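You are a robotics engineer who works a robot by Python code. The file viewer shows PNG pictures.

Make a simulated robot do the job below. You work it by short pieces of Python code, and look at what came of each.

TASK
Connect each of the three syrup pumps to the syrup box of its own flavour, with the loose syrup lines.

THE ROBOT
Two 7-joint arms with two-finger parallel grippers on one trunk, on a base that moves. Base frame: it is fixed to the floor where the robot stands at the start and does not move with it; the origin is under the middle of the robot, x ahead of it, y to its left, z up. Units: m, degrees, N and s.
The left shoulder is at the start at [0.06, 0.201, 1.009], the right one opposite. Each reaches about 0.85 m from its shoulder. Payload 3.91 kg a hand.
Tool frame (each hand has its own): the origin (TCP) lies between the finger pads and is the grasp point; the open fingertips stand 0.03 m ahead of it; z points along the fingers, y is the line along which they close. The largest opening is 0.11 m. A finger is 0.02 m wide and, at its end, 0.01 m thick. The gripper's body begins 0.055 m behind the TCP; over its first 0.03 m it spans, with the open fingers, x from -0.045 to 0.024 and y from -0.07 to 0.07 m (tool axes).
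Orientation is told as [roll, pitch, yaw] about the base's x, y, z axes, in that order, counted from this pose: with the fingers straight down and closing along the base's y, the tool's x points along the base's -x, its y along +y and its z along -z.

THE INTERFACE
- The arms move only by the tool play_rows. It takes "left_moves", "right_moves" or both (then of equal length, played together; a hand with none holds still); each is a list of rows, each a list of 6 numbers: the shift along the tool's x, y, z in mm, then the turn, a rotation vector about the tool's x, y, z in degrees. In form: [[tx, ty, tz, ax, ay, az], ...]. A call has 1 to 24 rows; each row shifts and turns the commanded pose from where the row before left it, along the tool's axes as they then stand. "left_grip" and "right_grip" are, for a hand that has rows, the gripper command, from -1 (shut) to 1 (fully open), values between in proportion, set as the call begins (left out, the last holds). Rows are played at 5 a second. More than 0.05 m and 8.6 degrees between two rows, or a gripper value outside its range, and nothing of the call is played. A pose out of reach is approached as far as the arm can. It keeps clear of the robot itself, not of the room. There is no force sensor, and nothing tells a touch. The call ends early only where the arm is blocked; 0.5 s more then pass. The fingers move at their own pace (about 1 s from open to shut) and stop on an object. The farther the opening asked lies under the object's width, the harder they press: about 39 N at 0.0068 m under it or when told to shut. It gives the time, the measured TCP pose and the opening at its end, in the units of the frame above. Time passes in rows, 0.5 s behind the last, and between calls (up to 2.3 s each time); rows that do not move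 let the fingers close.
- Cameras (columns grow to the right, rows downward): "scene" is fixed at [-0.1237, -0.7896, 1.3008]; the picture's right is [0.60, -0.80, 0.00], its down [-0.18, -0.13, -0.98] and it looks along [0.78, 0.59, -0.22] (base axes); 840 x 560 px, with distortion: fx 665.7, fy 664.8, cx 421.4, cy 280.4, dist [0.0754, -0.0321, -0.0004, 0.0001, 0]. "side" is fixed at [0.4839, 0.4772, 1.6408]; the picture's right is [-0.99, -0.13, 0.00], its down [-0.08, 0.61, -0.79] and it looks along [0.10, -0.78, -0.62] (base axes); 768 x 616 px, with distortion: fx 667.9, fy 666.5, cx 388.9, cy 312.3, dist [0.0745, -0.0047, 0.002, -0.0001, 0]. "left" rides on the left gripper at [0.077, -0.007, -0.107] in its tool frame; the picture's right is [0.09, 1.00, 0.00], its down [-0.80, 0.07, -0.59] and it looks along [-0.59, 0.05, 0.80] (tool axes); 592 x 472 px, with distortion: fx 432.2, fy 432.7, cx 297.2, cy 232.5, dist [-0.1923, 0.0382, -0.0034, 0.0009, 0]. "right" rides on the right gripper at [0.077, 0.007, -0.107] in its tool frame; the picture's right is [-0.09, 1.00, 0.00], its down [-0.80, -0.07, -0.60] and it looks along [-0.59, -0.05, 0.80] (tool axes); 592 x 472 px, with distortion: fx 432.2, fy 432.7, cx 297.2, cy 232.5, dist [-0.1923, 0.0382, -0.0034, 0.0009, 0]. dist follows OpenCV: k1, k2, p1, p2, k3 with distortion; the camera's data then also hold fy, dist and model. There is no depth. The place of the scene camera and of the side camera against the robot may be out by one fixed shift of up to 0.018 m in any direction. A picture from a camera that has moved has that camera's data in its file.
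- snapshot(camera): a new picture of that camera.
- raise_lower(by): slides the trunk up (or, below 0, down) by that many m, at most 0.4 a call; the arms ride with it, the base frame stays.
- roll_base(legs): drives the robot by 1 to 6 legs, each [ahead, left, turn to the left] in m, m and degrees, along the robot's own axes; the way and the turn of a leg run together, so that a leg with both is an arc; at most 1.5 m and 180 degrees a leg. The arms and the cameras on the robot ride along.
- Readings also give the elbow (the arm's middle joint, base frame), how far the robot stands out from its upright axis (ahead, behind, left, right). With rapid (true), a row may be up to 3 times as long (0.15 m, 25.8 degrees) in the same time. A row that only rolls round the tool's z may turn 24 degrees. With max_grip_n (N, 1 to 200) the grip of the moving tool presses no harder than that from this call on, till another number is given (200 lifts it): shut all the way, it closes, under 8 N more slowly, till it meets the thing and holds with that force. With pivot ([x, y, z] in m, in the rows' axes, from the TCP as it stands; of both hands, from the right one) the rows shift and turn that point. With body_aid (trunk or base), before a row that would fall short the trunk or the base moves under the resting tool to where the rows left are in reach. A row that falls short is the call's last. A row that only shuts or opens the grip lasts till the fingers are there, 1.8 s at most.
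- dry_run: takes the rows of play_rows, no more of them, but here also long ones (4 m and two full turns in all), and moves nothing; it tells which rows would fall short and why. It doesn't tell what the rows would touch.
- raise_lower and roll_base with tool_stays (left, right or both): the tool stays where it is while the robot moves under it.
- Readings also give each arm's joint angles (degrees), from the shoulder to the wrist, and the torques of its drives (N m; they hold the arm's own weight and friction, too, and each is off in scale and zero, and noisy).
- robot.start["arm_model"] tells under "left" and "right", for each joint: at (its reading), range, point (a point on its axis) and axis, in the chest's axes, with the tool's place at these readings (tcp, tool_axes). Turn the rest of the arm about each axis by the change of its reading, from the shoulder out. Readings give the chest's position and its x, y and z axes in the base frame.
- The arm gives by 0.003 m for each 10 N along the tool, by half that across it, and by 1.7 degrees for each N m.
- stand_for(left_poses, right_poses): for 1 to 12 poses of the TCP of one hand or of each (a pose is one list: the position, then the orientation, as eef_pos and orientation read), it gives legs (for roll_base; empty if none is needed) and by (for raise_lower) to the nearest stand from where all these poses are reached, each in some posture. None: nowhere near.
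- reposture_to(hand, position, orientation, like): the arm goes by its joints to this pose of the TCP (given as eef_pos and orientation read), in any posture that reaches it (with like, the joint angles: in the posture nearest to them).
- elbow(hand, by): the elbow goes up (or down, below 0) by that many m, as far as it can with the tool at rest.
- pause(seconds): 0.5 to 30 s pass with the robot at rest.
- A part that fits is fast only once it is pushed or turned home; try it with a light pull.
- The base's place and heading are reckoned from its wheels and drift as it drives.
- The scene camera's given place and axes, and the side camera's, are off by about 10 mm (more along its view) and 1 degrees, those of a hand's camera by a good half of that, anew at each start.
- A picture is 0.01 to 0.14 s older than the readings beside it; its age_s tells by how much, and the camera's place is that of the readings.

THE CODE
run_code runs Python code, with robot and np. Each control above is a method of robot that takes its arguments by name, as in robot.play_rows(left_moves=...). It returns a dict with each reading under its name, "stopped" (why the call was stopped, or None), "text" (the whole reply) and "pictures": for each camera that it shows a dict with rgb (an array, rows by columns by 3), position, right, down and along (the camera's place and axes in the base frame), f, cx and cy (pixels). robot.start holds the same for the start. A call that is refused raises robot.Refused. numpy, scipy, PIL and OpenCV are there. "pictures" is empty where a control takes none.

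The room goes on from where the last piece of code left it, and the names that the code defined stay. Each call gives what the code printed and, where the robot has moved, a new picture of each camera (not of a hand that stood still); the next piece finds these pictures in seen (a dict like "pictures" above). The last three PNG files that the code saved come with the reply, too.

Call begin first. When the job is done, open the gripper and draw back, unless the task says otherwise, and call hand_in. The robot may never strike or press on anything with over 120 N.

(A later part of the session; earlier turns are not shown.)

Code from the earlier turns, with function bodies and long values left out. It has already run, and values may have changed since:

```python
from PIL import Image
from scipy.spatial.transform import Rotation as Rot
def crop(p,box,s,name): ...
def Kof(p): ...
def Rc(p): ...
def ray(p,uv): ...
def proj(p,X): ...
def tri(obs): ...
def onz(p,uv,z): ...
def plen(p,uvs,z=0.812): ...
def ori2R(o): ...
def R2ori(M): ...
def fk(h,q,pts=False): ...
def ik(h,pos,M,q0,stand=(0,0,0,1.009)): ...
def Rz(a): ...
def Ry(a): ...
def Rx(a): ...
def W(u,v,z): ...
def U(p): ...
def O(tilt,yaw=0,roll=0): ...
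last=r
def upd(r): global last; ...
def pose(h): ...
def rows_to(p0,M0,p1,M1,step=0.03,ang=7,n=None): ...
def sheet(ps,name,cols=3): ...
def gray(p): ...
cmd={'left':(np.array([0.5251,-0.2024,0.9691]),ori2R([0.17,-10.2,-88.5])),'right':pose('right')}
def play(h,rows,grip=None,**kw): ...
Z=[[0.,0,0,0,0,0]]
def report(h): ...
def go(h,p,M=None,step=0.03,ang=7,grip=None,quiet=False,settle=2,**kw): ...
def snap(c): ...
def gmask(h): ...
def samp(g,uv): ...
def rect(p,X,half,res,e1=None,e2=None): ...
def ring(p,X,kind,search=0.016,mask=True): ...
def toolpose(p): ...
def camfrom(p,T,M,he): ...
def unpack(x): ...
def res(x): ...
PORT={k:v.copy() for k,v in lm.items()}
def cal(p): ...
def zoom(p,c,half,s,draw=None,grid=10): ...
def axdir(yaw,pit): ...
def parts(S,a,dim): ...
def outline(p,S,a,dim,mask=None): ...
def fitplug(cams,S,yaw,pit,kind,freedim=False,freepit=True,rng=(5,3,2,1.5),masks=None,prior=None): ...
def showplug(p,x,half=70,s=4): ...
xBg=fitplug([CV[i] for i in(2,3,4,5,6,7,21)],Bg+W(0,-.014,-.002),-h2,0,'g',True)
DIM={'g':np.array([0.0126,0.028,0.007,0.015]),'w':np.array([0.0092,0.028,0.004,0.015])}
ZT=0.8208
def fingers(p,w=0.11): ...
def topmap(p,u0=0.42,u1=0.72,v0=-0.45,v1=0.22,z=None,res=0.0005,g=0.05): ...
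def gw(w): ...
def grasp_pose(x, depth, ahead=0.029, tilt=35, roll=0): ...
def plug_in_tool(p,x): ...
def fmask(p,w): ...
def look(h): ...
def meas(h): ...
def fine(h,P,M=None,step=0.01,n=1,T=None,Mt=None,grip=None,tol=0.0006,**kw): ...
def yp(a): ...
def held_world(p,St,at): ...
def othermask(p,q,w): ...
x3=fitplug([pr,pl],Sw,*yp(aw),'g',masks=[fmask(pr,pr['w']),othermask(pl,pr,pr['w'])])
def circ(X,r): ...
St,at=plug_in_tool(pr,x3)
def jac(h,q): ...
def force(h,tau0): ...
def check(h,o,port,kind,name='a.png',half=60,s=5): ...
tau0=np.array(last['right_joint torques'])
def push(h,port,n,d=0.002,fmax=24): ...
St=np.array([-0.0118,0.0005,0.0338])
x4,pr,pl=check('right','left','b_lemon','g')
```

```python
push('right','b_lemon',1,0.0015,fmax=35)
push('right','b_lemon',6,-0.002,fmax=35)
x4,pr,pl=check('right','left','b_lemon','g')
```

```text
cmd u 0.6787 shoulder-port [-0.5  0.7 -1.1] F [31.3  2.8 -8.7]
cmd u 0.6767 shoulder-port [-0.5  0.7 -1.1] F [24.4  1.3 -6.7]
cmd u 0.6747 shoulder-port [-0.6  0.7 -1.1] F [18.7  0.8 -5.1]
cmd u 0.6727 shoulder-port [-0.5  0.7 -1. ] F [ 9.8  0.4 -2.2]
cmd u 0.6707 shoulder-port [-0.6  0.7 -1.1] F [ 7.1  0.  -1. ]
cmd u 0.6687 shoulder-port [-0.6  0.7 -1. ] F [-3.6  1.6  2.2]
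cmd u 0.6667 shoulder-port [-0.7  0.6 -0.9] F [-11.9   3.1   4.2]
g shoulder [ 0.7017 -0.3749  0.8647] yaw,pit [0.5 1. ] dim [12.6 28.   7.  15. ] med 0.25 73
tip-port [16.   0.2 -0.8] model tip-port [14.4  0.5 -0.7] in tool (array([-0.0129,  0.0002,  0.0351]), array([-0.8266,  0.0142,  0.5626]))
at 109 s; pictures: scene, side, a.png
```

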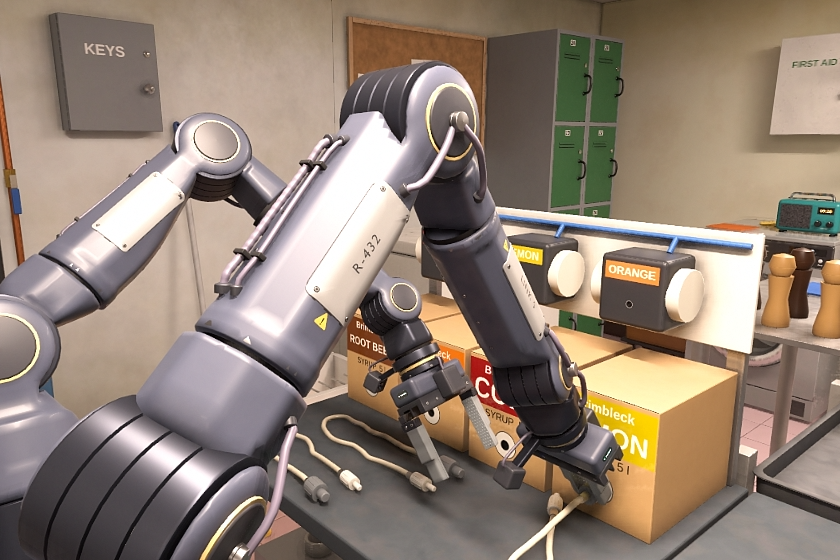

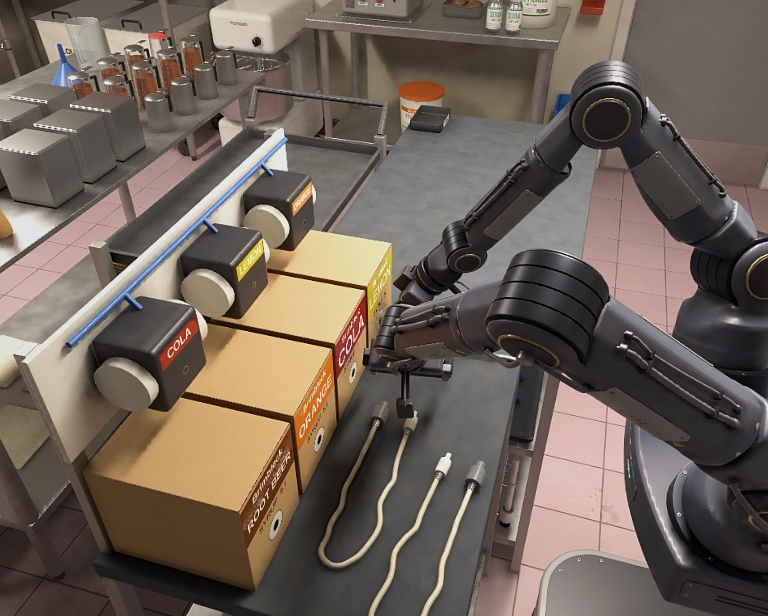

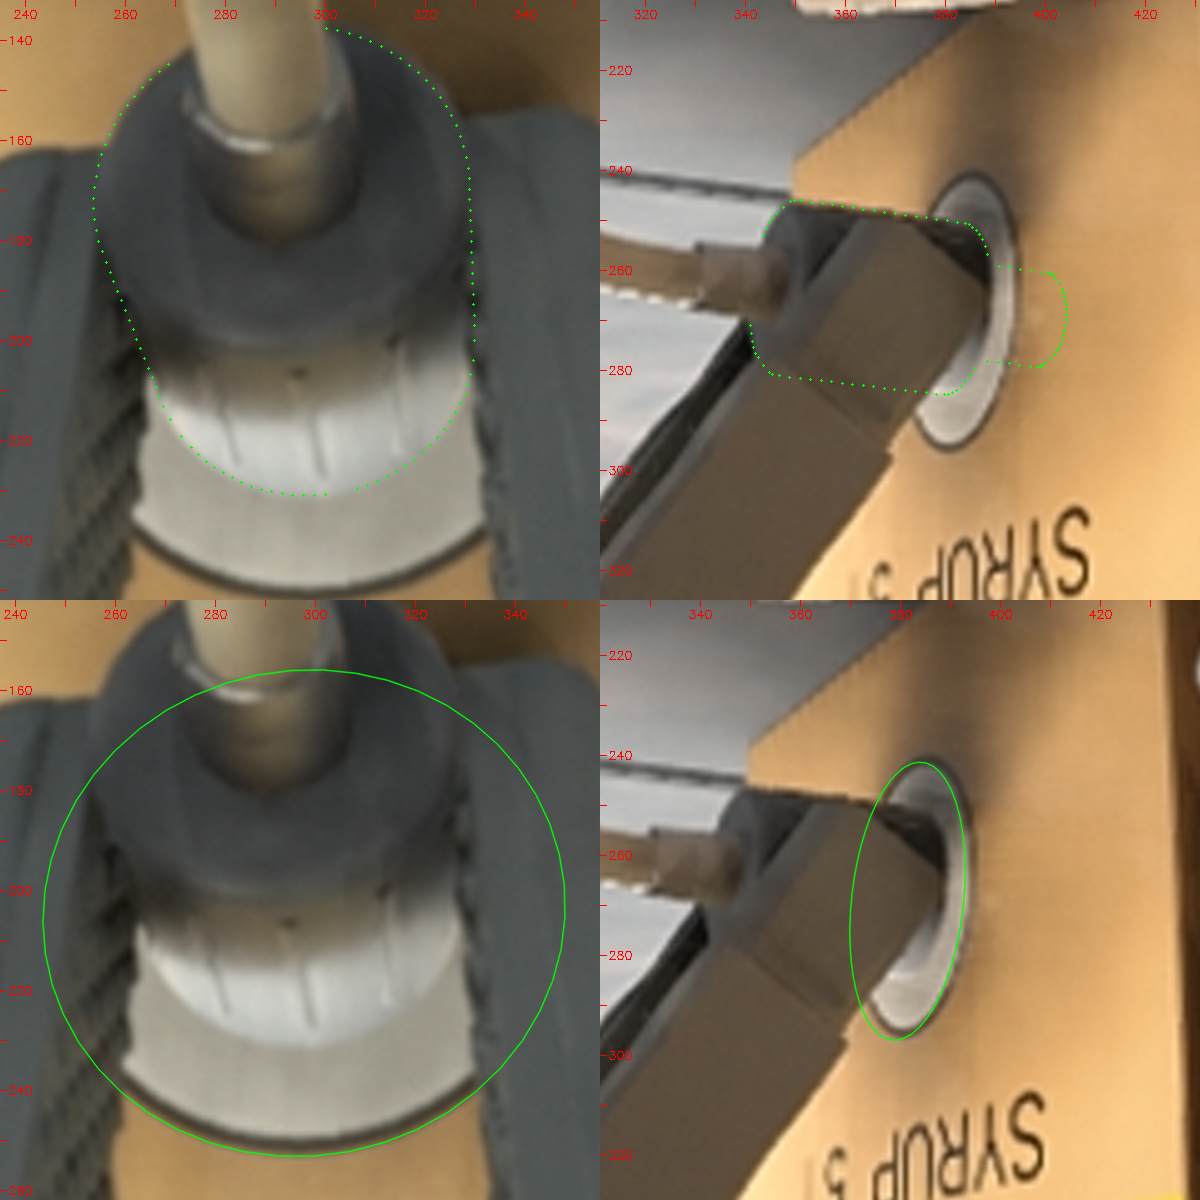

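```python
def release(h,back=0.06,w=0.045):
    play(h,Z*4,grip=gw(w))
    c,M=cmd[h]; go(h,c-M[:,2]*back,step=0.015)
push('right','b_lemon',1,0.003)
release('right')
go('right',W(0.56,-0.42,1.0),O(10))
go('left',W(0.55,-0.05,1.06),O(0,-70))
pr=look('right');pl=look('left')
sheet([topmap(pr,0.36,0.72,-0.5,0.2),topmap(pl,0.36,0.72,-0.5,0.2)],'a.png',1)
```

```text
cmd u 0.6697 shoulder-port [-0.6  0.8 -1. ] F [ 0.4  3.2 -0.3]
right cmd [ 0.6353 -0.3738  0.9363] meas-cmd mm [ 1.6 -0.2 -1.4] deg [-0.21  0.07 -0.04] w 0.0448 q [-30.3, 42.3, -34.2, 107.4, -21.2, 2.1, 26.0]
right cmd [ 0.56 -0.42  1.  ] meas-cmd mm [1.6 0.9 0.6] deg [-0.39  0.2  -0.33] w 0.0448 q [-17.6, 25.2, -18.1, 101.7, -18.2, 45.8, 12.7]
left cmd [ 0.55 -0.05  1.06] meas-cmd mm [1.3 2.3 0. ] deg [-0.09 -0.03 -0.16] w 0.1101 q [-23.3, 28.1, -11.2, 89.2, -15.2, 68.5, -51.5]
at 117 s; pictures: scene, right, left, side, a.png
```

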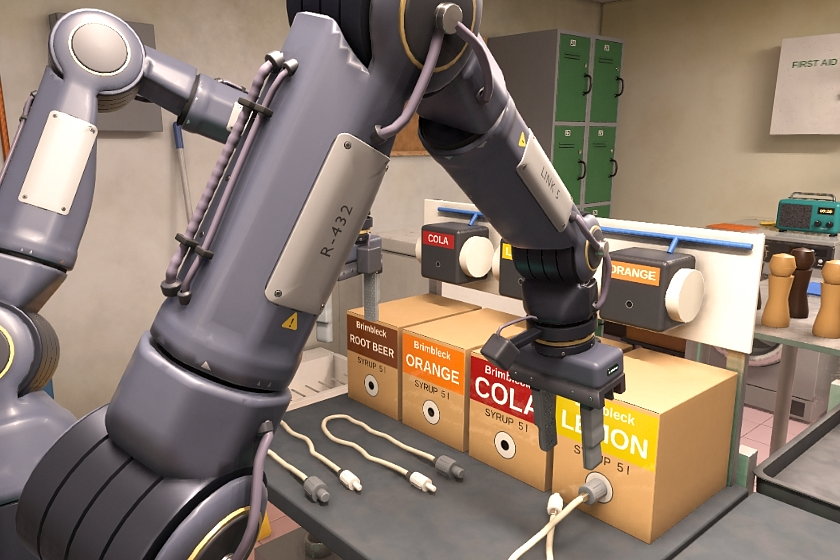

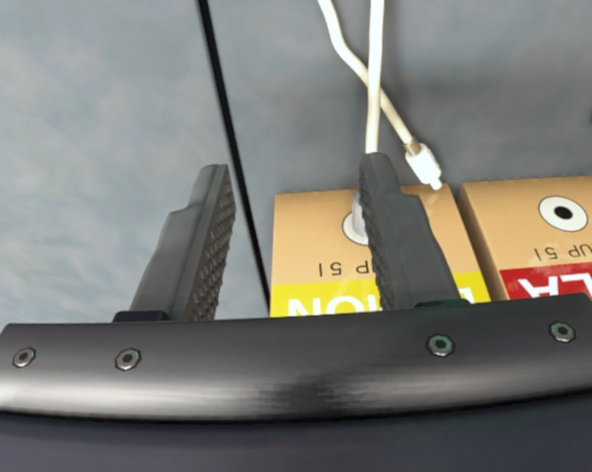

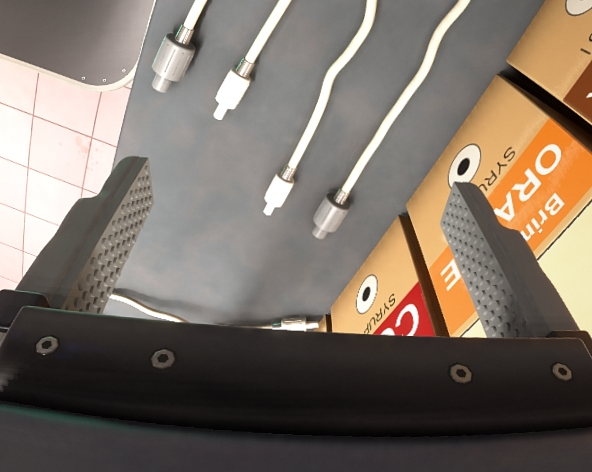

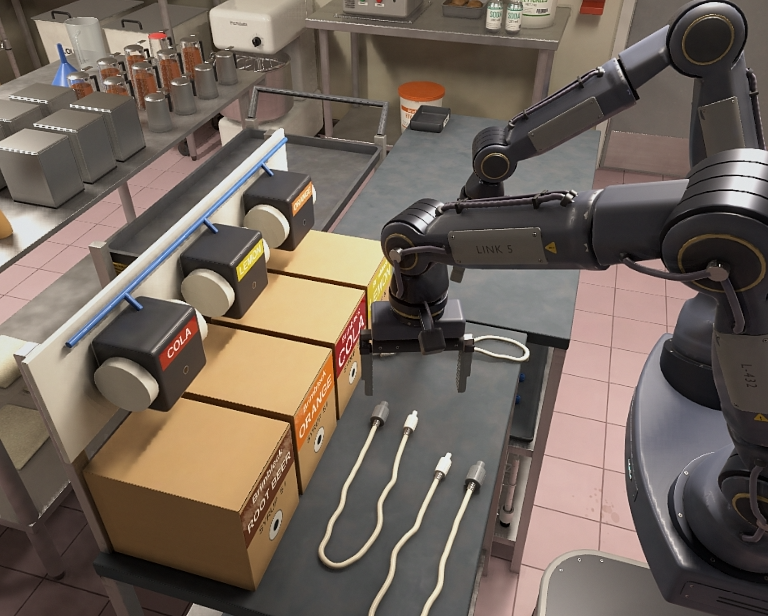

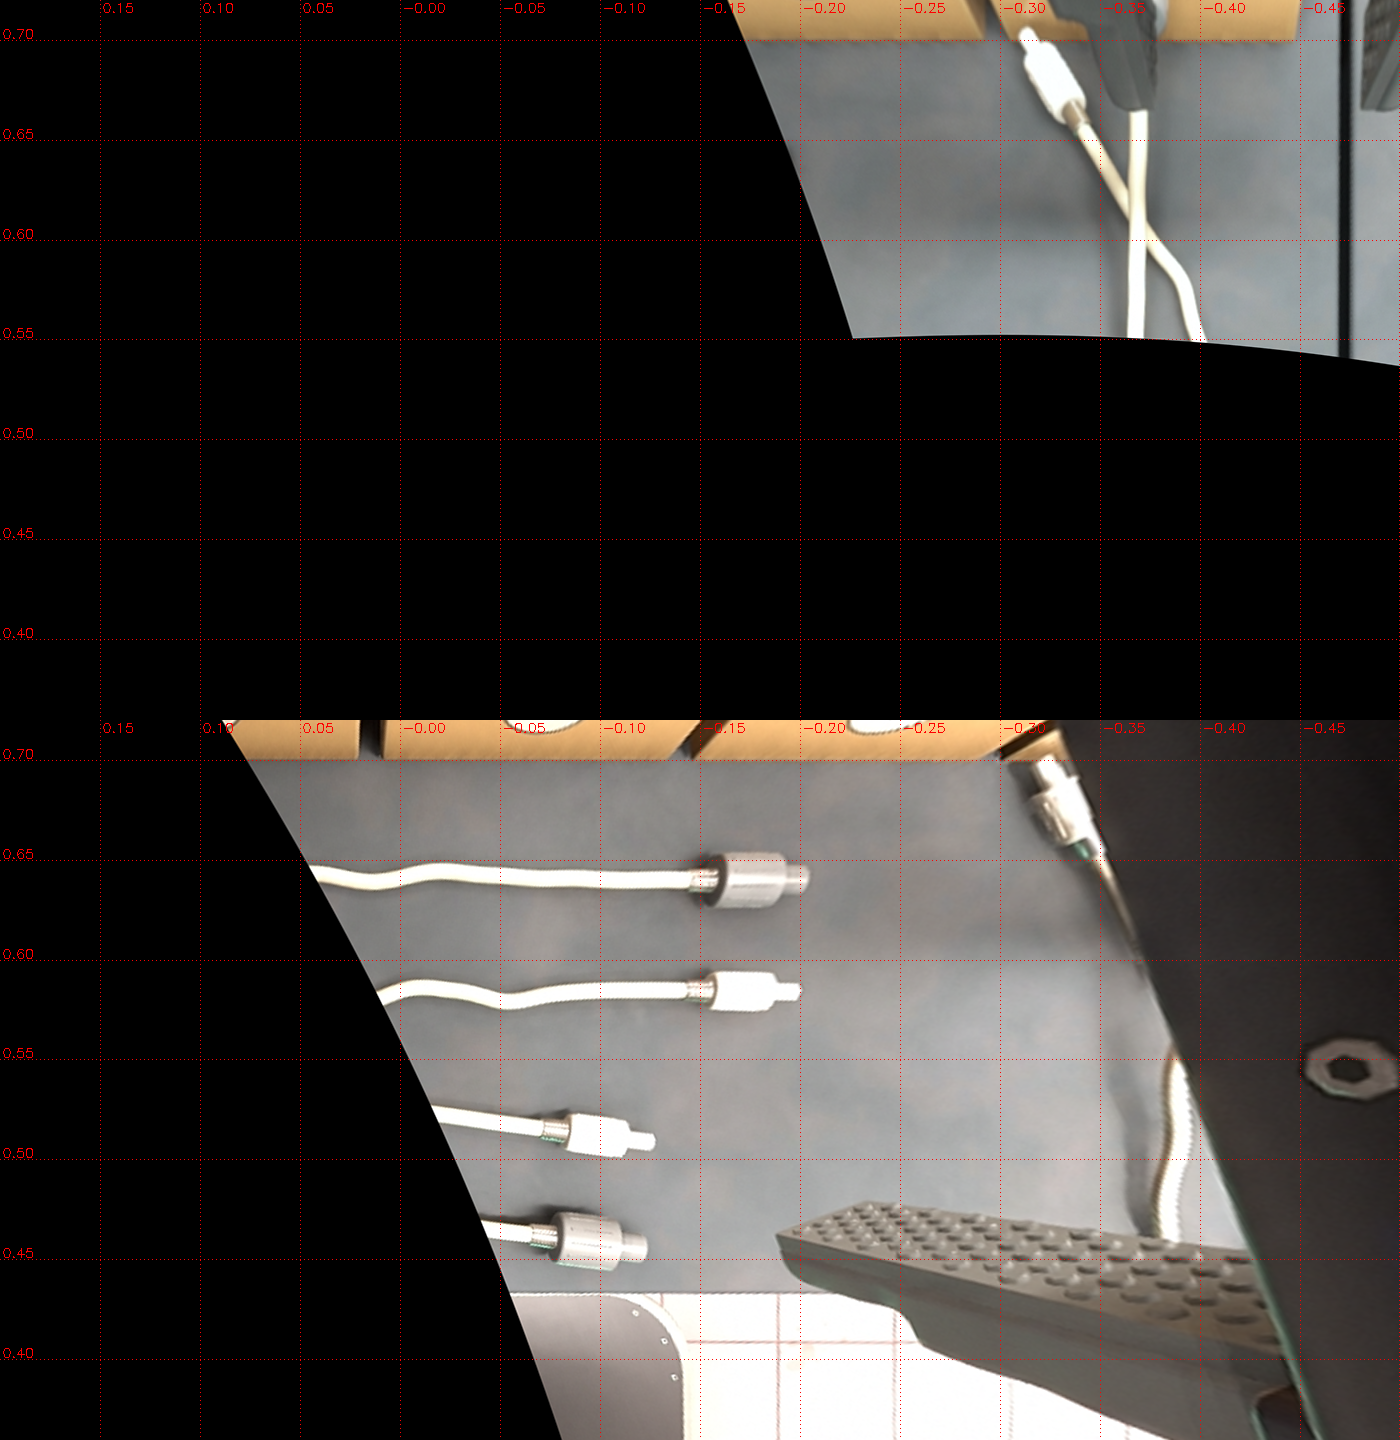

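```python
go('right',W(0.50,-0.50,1.02),O(10))
def pregrasp(h,x,kind,depth,w,ahead=0.029,tilt=35,roll=0,hi=0.07,lo=0.022,off=np.zeros(3)):
    zc=ZT+DIM[kind][0]-0.0001
    gp,gM=grasp_pose(x,depth,ahead,tilt,roll)
    go(h,gp+off+[0,0,hi],gM,grip=gw(w))
    p=fine(h,gp+off+[0,0,lo],gM,step=0.02)
    x1=fitplug([p],x[:3],x[3],x[4],kind,freepit=False,masks=[fmask(p,p['w'])],prior=lambda z:[(z[2]-x[2])*20000])
    print('shift',(U(x1[:3]-x[:3])*1000).round(1),np.degrees(x1[3]-x[3]).round(1))
    sheet([showplug(p,x1,110,3),zoom(p,proj(p,x1[:3])[0],110,3,fingers(p,p['w']))],'a.png',2)
    return x1
xB=xBg.copy(); xB[2]=ZT+0.0126; xB[4]=0; xB[5:]=DIM['g']
xB=fitplug([pl],xB[:3],xB[3],0,'g',freepit=False,prior=lambda z:[(z[2]-ZT-0.0126)*20000])
go('left',W(0.58,-0.13,0.98),O(35,-90,15))
x1=pregrasp('left',xB,'g',0.006,0.033,roll=15,off=W(-0.003,0,0),lo=0.03)
```

```text
right cmd [ 0.5  -0.5   1.02] meas-cmd mm [-0.  -2.8 -0.2] deg [-0.39  0.2  -0.23] w 0.0448 q [-10.4, 11.5, -21.1, 110.1, -19.4, 47.1, 1.2]
g shoulder [ 0.6369 -0.1796  0.8334] yaw,pit [-89.7   0. ] dim [12.6 28.   7.  15. ] med 0.23 84
left cmd [ 0.58 -0.13  0.98] meas-cmd mm [-0.3 -0.1 -0.2] deg [ 0.   -0.24  0.07] w 0.1101 q [6.3, 35.2, 15.7, 101.5, 10.5, 31.0, -100.6]
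left cmd [ 0.6275 -0.1506  0.9269] meas-cmd mm [-0.9 -0.5  0.8] deg [ 0.02  0.43 -0.06] w 0.033 q [4.5, 47.9, 14.3, 91.1, 8.7, 29.1, -100.5]
left at [ 0.6274 -0.15    0.8867] err [-0.   0.6 -0.2] [ 0.07 -0.42  0.08] w 0.033
g shoulder [ 0.6361 -0.18    0.8334] yaw,pit [-90.5   0. ] dim [12.6 28.   7.  15. ] med 0.53 81
shift [-0.8 -0.5  0. ] -0.8
at 123 s; pictures: scene, right, left, side, a.png
```

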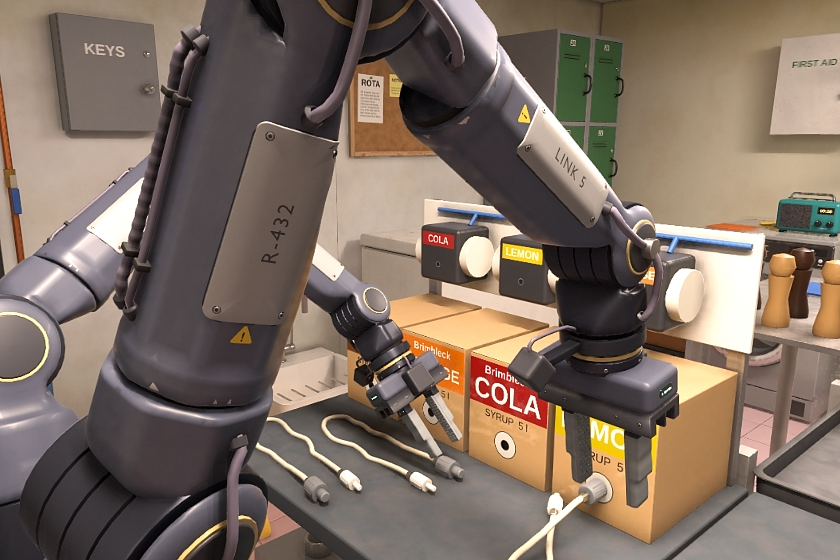

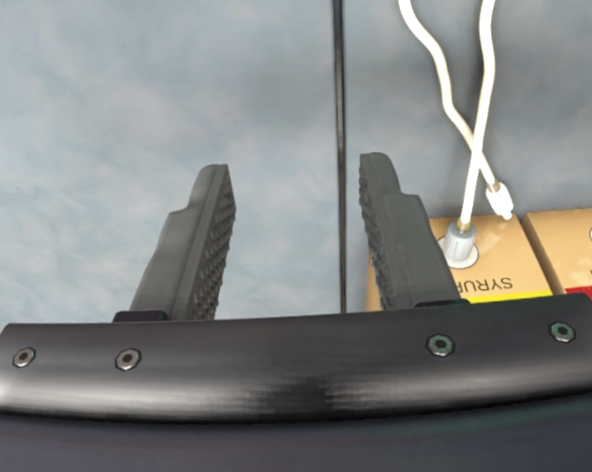

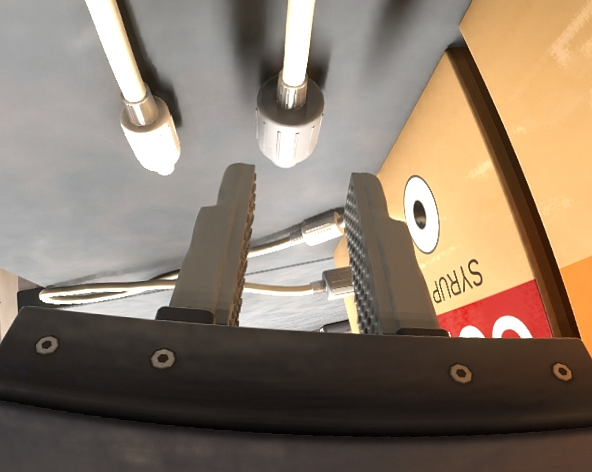

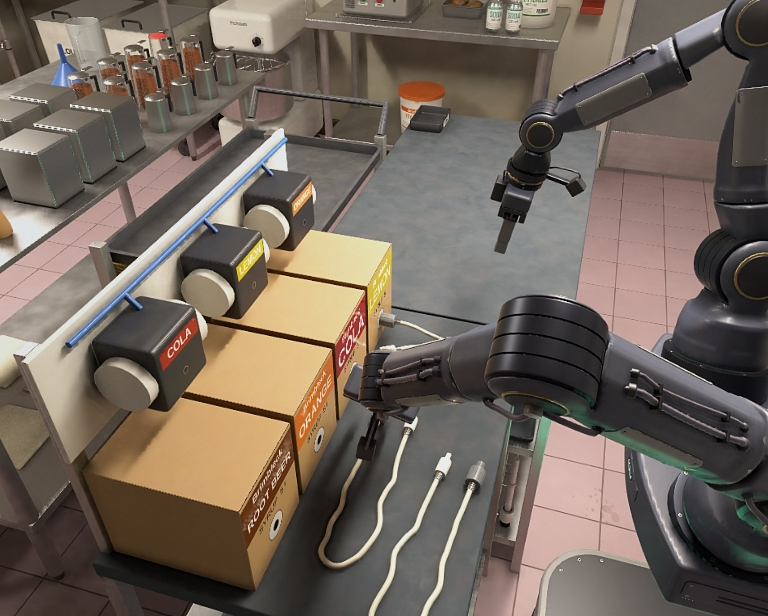

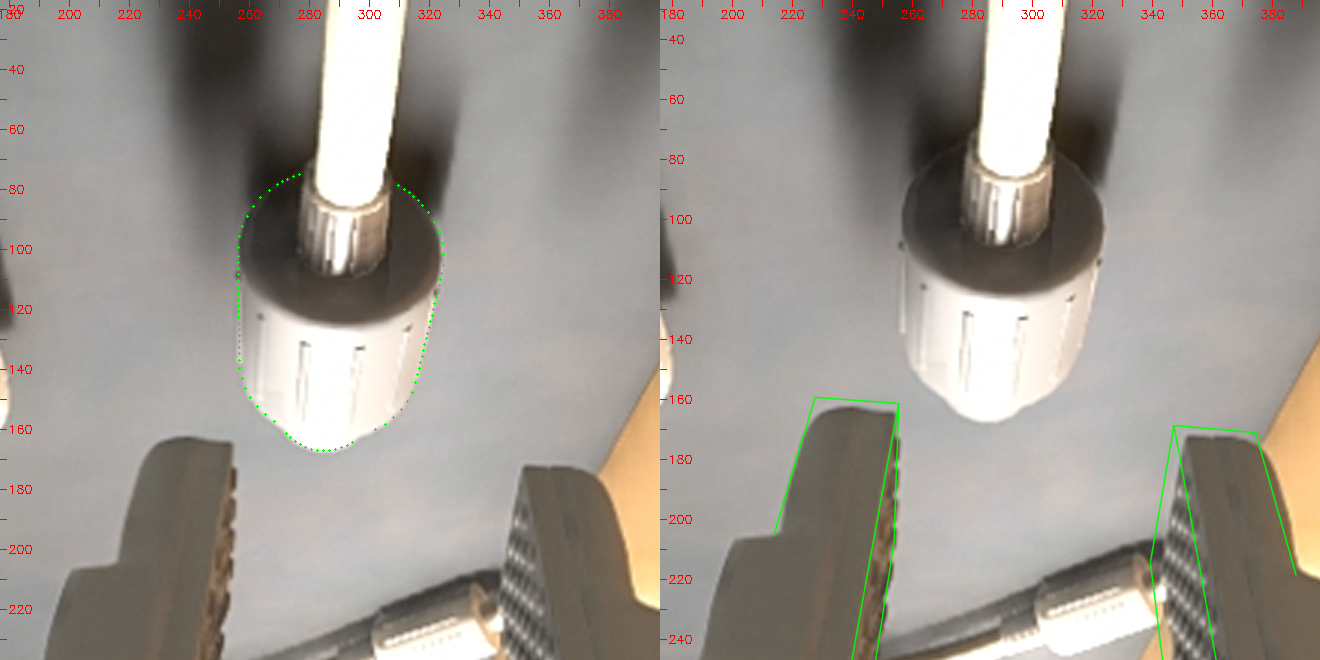

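```python
gp,gM=grasp_pose(x1,0.0055,roll=15)
p=fine('left',gp+W(-0.0035,0,0.011),gM)
p=fine('left',gp+W(-0.001,0,0.0),gM,step=0.004)
play('left',Z*5,grip=-1); report('left')
c=cmd['left'][0]
go('left',c+W(0,0,0.004),step=0.004,settle=0)
go('left',c+W(-0.02,0.06,0.004),step=0.008)
go('left',c+W(-0.02,0.06,0.001),step=0.004)
play('left',Z*4,grip=gw(0.034))
go('left',c+W(-0.035,0.06,0.06),step=0.015)
go('left',W(0.52,0.0,1.0),O(10,-85))
pl=look('left')
sheet([topmap(pl,0.36,0.72,-0.5,0.2)],'a.png',1)
```

```text
left at [ 0.6267 -0.1502  0.8684] err [0.2 0.8 0. ] [-0.24 -0.04  0.09] w 0.033
left at [ 0.6282 -0.1525  0.8576] err [-0.8 -1.5  0.3] [ 0.08  0.31 -0.39] w 0.033
left cmd [ 0.6295 -0.1519  0.8564] meas-cmd mm [-0.5 -0.8  0.6] deg [-0.06  0.22 -0.27] w 0.0227 q [7.8, 57.2, 14.8, 89.0, 8.7, 23.9, -106.9]
left cmd [ 0.6295 -0.1519  0.8604] meas-cmd mm [-0.1  0.1  1.9] deg [-0.06  0.22 -0.27] w 0.0227 q [7.4, 56.6, 14.7, 89.0, 8.7, 24.3, -106.4]
left cmd [ 0.6095 -0.0919  0.8604] meas-cmd mm [ 0.7  1.7 -0.1] deg [-0.06  0.22 -0.27] w 0.0227 q [17.1, 52.7, 17.5, 93.9, 7.3, 25.8, -112.3]
left cmd [ 0.6095 -0.0919  0.8574] meas-cmd mm [ 0.1  0.1 -0.9] deg [-0.06  0.22 -0.27] w 0.0227 q [17.2, 53.1, 17.5, 93.8, 7.3, 25.5, -112.4]
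left cmd [ 0.5945 -0.0919  0.9164] meas-cmd mm [ 0.1 -1.   1.1] deg [-0.04  0.3  -0.23] w 0.034 q [14.7, 43.6, 17.1, 98.4, 9.4, 29.3, -109.4]
left cmd [ 0.52 -0.    1.  ] meas-cmd mm [ 0.3  1.  -1.8] deg [0.   0.   0.04] w 0.034 q [-5.5, 23.6, -4.6, 102.5, -10.1, 53.7, -78.7]
at 134 s; pictures: scene, left, side, a.png
```

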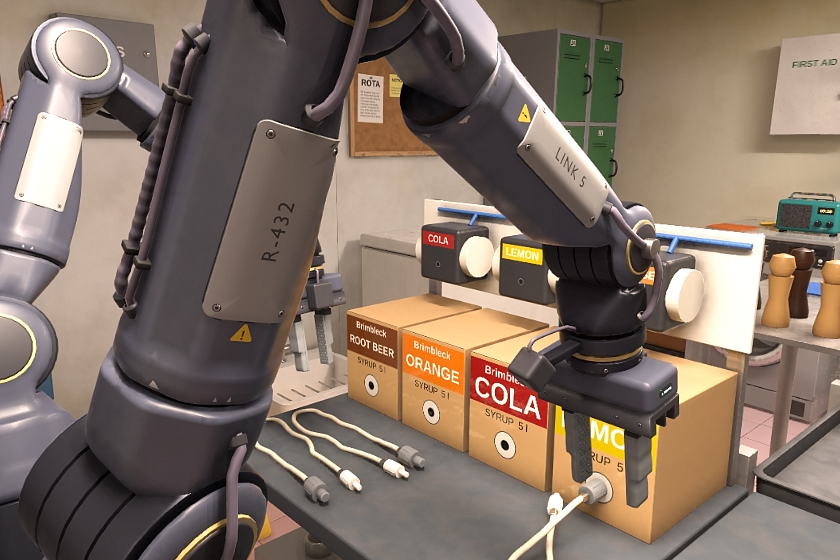

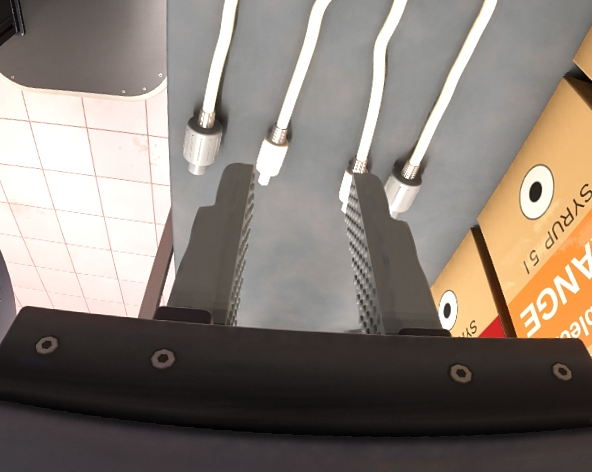

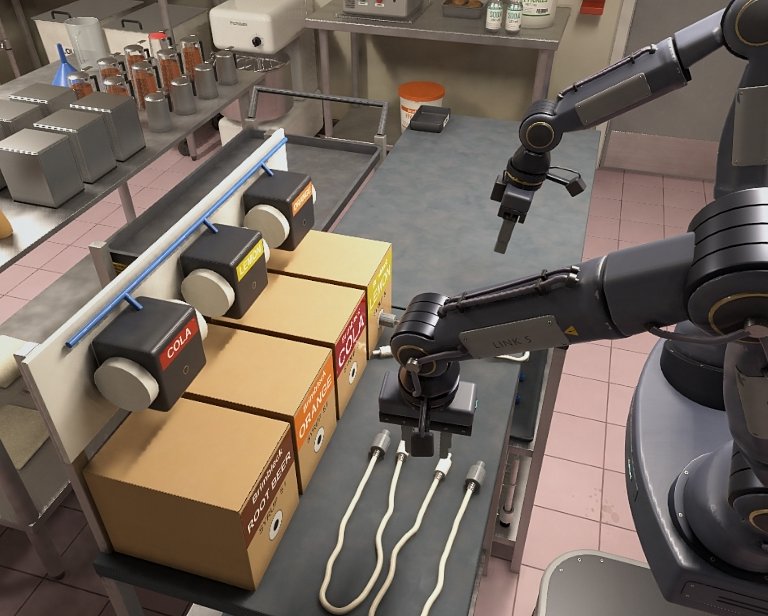

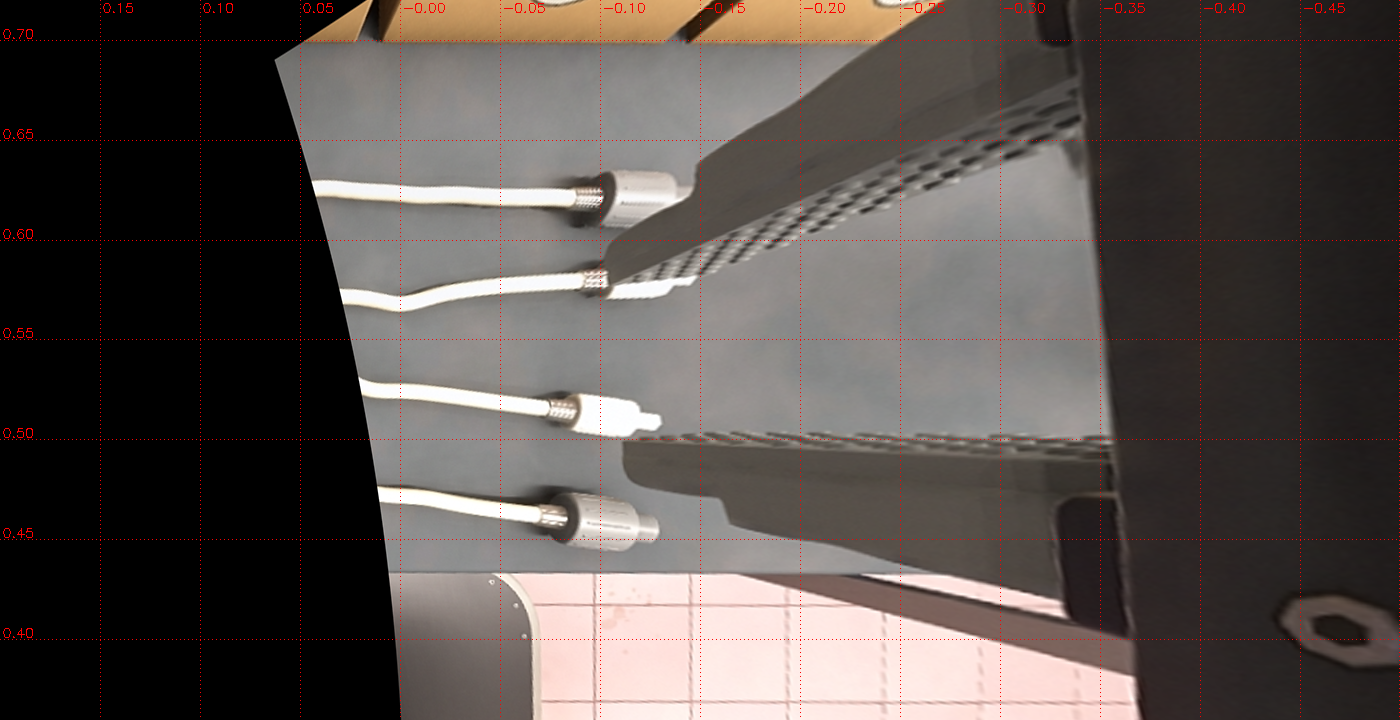

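```python
def findplug(p,u,v,yaw,kind):
    zc=ZT+DIM[kind][0]-0.0001
    return fitplug([p] if isinstance(p,dict) else p,W(u,v,zc),np.radians(yaw),0,kind,freepit=False,rng=(7,5,3,2,1.5),masks=[fmask(q,q['w']) for q in ([p] if isinstance(p,dict) else p)],prior=lambda z:[(z[2]-zc)*20000])
xA=findplug(pl,0.458,-0.106,-97,'g')
Image.fromarray(showplug(pl,xA)).save('b.png')
x1=pregrasp('left',xA,'g',0.010,0.036)
```

```text
g shoulder [ 0.4593 -0.1021  0.8333] yaw,pit [-96.9   0. ] dim [12.6 28.   7.  15. ] med 0.24 78
left cmd [ 0.4628 -0.0734  0.9236] meas-cmd mm [ 2.5  1.6 -0.5] deg [-0.21 -0.06 -0.16] w 0.0357 q [14.8, 32.7, 11.6, 114.3, 12.6, 40.1, -111.9]
left at [ 0.4622 -0.0735  0.8753] err [-0.7 -0.1 -0.4] [-0.12  0.14 -0.14] w 0.0357
g shoulder [ 0.4593 -0.1036  0.8333] yaw,pit [-97.3   0. ] dim [12.6 28.   7.  15. ] med 0.48 79
shift [-0.1 -1.4  0. ] -0.4
at 137 s; pictures: scene, left, side, b.png, a.png
```

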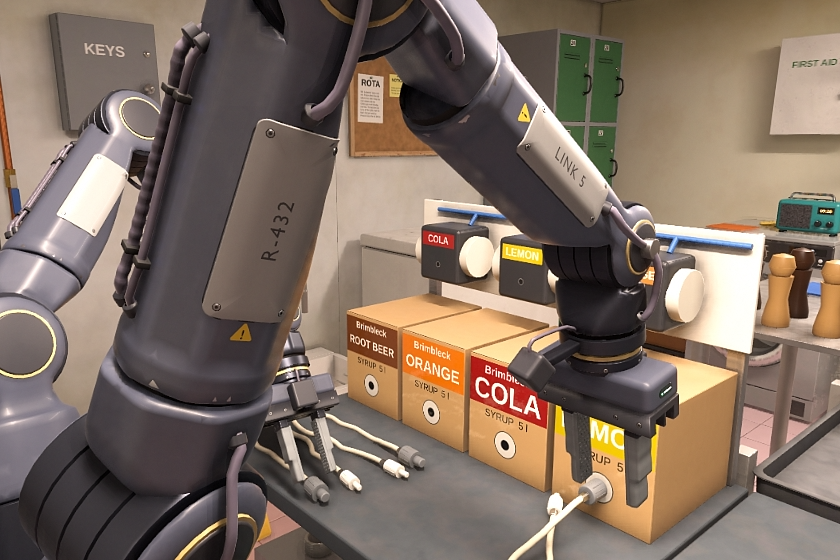

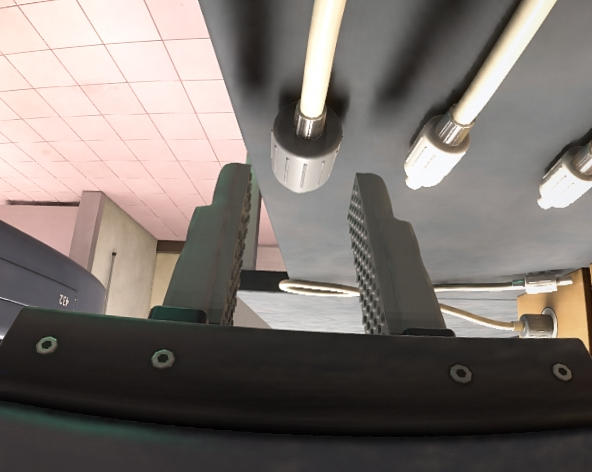

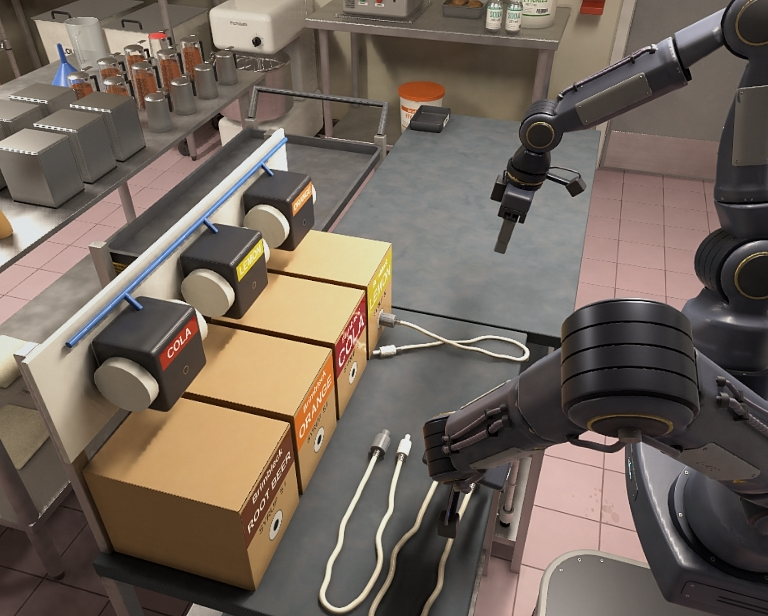

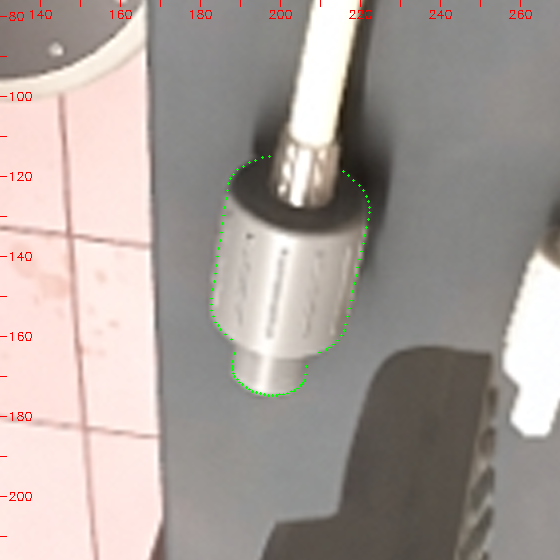

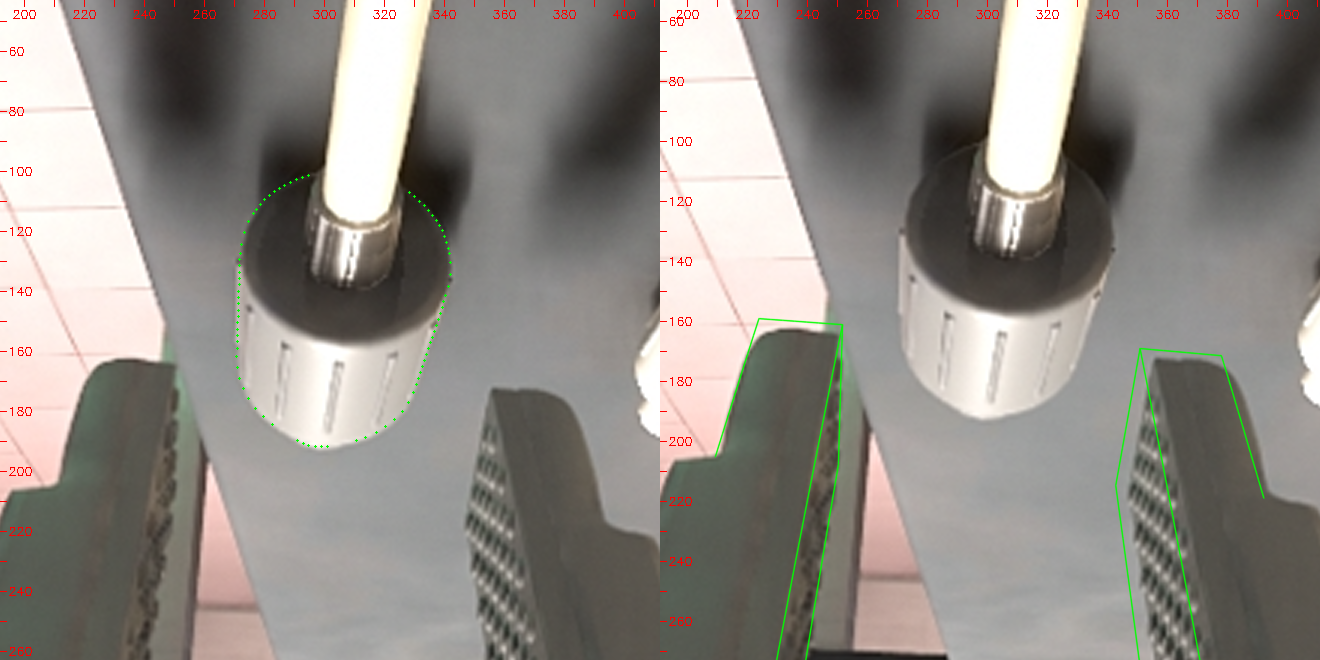

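```python
def grab(h,x,depth,ahead=0.029,roll=0,tilt=35,off=np.zeros(3)):
    gp,gM=grasp_pose(x,depth,ahead,tilt,roll)
    p=fine(h,gp+off+[0,0,0.008],gM)
    p=fine(h,gp+off,gM,step=0.004)
    play(h,Z*5,grip=-1); p=look(h)
    S,a=plug_in_tool(p,x); print('w',p['w'],'in tool',S,a); S[1]=0; a[1]=0; a/=np.linalg.norm(a)
    return S,a
def path(h,wps,step=0.02,ang=6):
    p,M=cmd[h]; rows=[]
    for P,Mn in wps: rows+=rows_to(p,M,P,Mn,step,ang); p,M=P,Mn
    play(h,rows+Z*2); report(h)
x1[:3]=(x1[:3]*2+xA[:3])/3
St,at=grab('left',x1,0.0105)
c=cmd['left'][0]
path('left',[(c+W(0.003,-0.01,0.025),O(35,-95)),(W(0.485,-0.19,0.885),O(35,-88)),(W(0.525,-0.25,0.885),O(35,-62))])
```

```text
left at [ 0.4619 -0.0718  0.861 ] err [-1.1  2.6 -0.2] [ 0.27 -0.27  0.25] w 0.0357
left at [ 0.4623 -0.0766  0.8545] err [-0.7 -2.3  1.4] [0.   0.14 0.23] w 0.0357
w 0.023 in tool [-0.0092  0.0002  0.0331] [-0.8178 -0.0008  0.5755]
left cmd [ 0.525 -0.25   0.885] meas-cmd mm [-2.  -1.5  1.5] deg [ 0.14  0.17 -0.22] w 0.0232 q [-17.0, 49.8, 6.0, 110.6, 32.5, 1.8, -78.1]
at 144 s; pictures: scene, left, side
```

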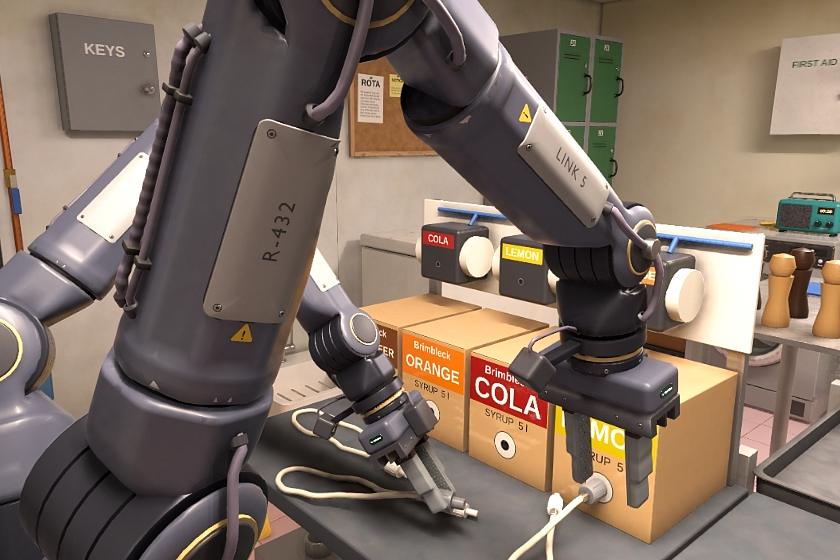

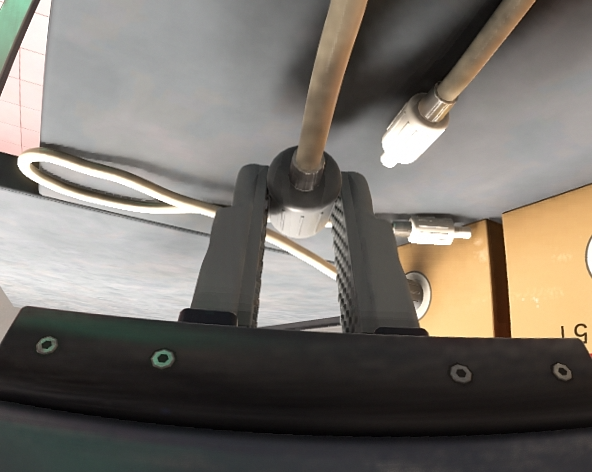

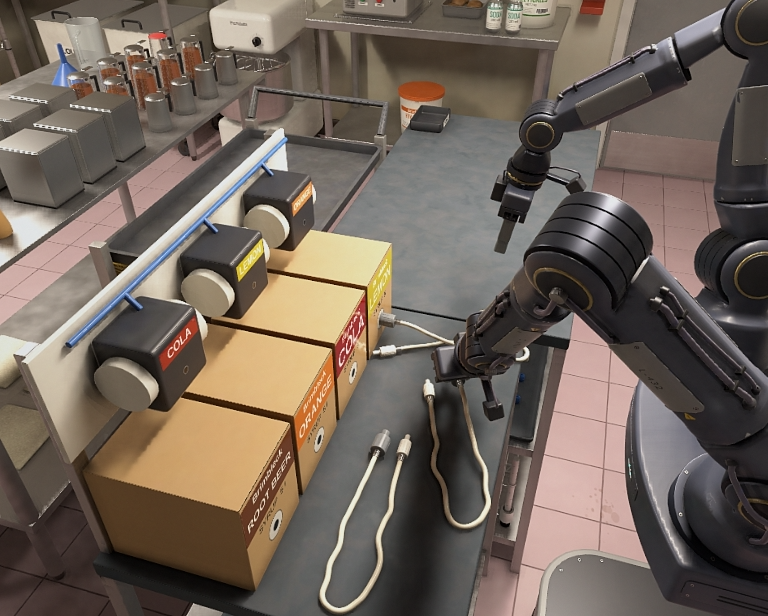

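```python
M=O(35); tgt=PORT['b_cola']+W(-0.03,0,0)-M@St
path('left',[(W(0.575,-0.265,0.888),O(35,-30)),(W(0.61,-0.245,0.888),O(35,-5)),(tgt+W(-0.008,0,0),M)])
fine('left',tgt,M)
go('right',W(0.55,-0.45,0.98),O(25,60),grip=1)
go('right',W(0.60,-0.385,0.935),O(30,78))
x4,pl,pr=check('left','right','b_cola','g')
```

```text
left cmd [ 0.6362 -0.2187  0.8877] meas-cmd mm [ 1.1 -0.3  1.2] deg [ 0.16  0.3  -0.05] w 0.0232 q [-65.1, 78.6, -58.7, 93.3, 71.7, 19.5, -23.4]
left at [ 0.6429 -0.2188  0.8869] err [-1.3 -0.2 -0.8] [-0.19 -0.22 -0.24] w 0.0232
right cmd [ 0.55 -0.45  0.98] meas-cmd mm [ 0.8  0.4 -1.5] deg [-0.04  0.13 -0.32] w 0.11 q [14.3, 22.7, 1.3, 104.0, 5.6, 41.5, -78.1]
right cmd [ 0.6   -0.385  0.935] meas-cmd mm [-1.8 -1.5 -0.6] deg [-0.2   0.04 -0.06] w 0.11 q [15.3, 38.6, 8.9, 92.3, 6.2, 44.5, -91.1]
g shoulder [ 0.6701 -0.2184  0.866 ] yaw,pit [-0.2  0.5] dim [12.6 28.   7.  15. ] med 0.28 111
tip-port [-15.6   0.2   0.2] model tip-port [-16.3  -0.4  -0.5] in tool (array([-0.0101,  0.0006,  0.033 ]), array([-0.8215,  0.0005,  0.5702]))
at 152 s; pictures: scene, right, left, side, a.png
```

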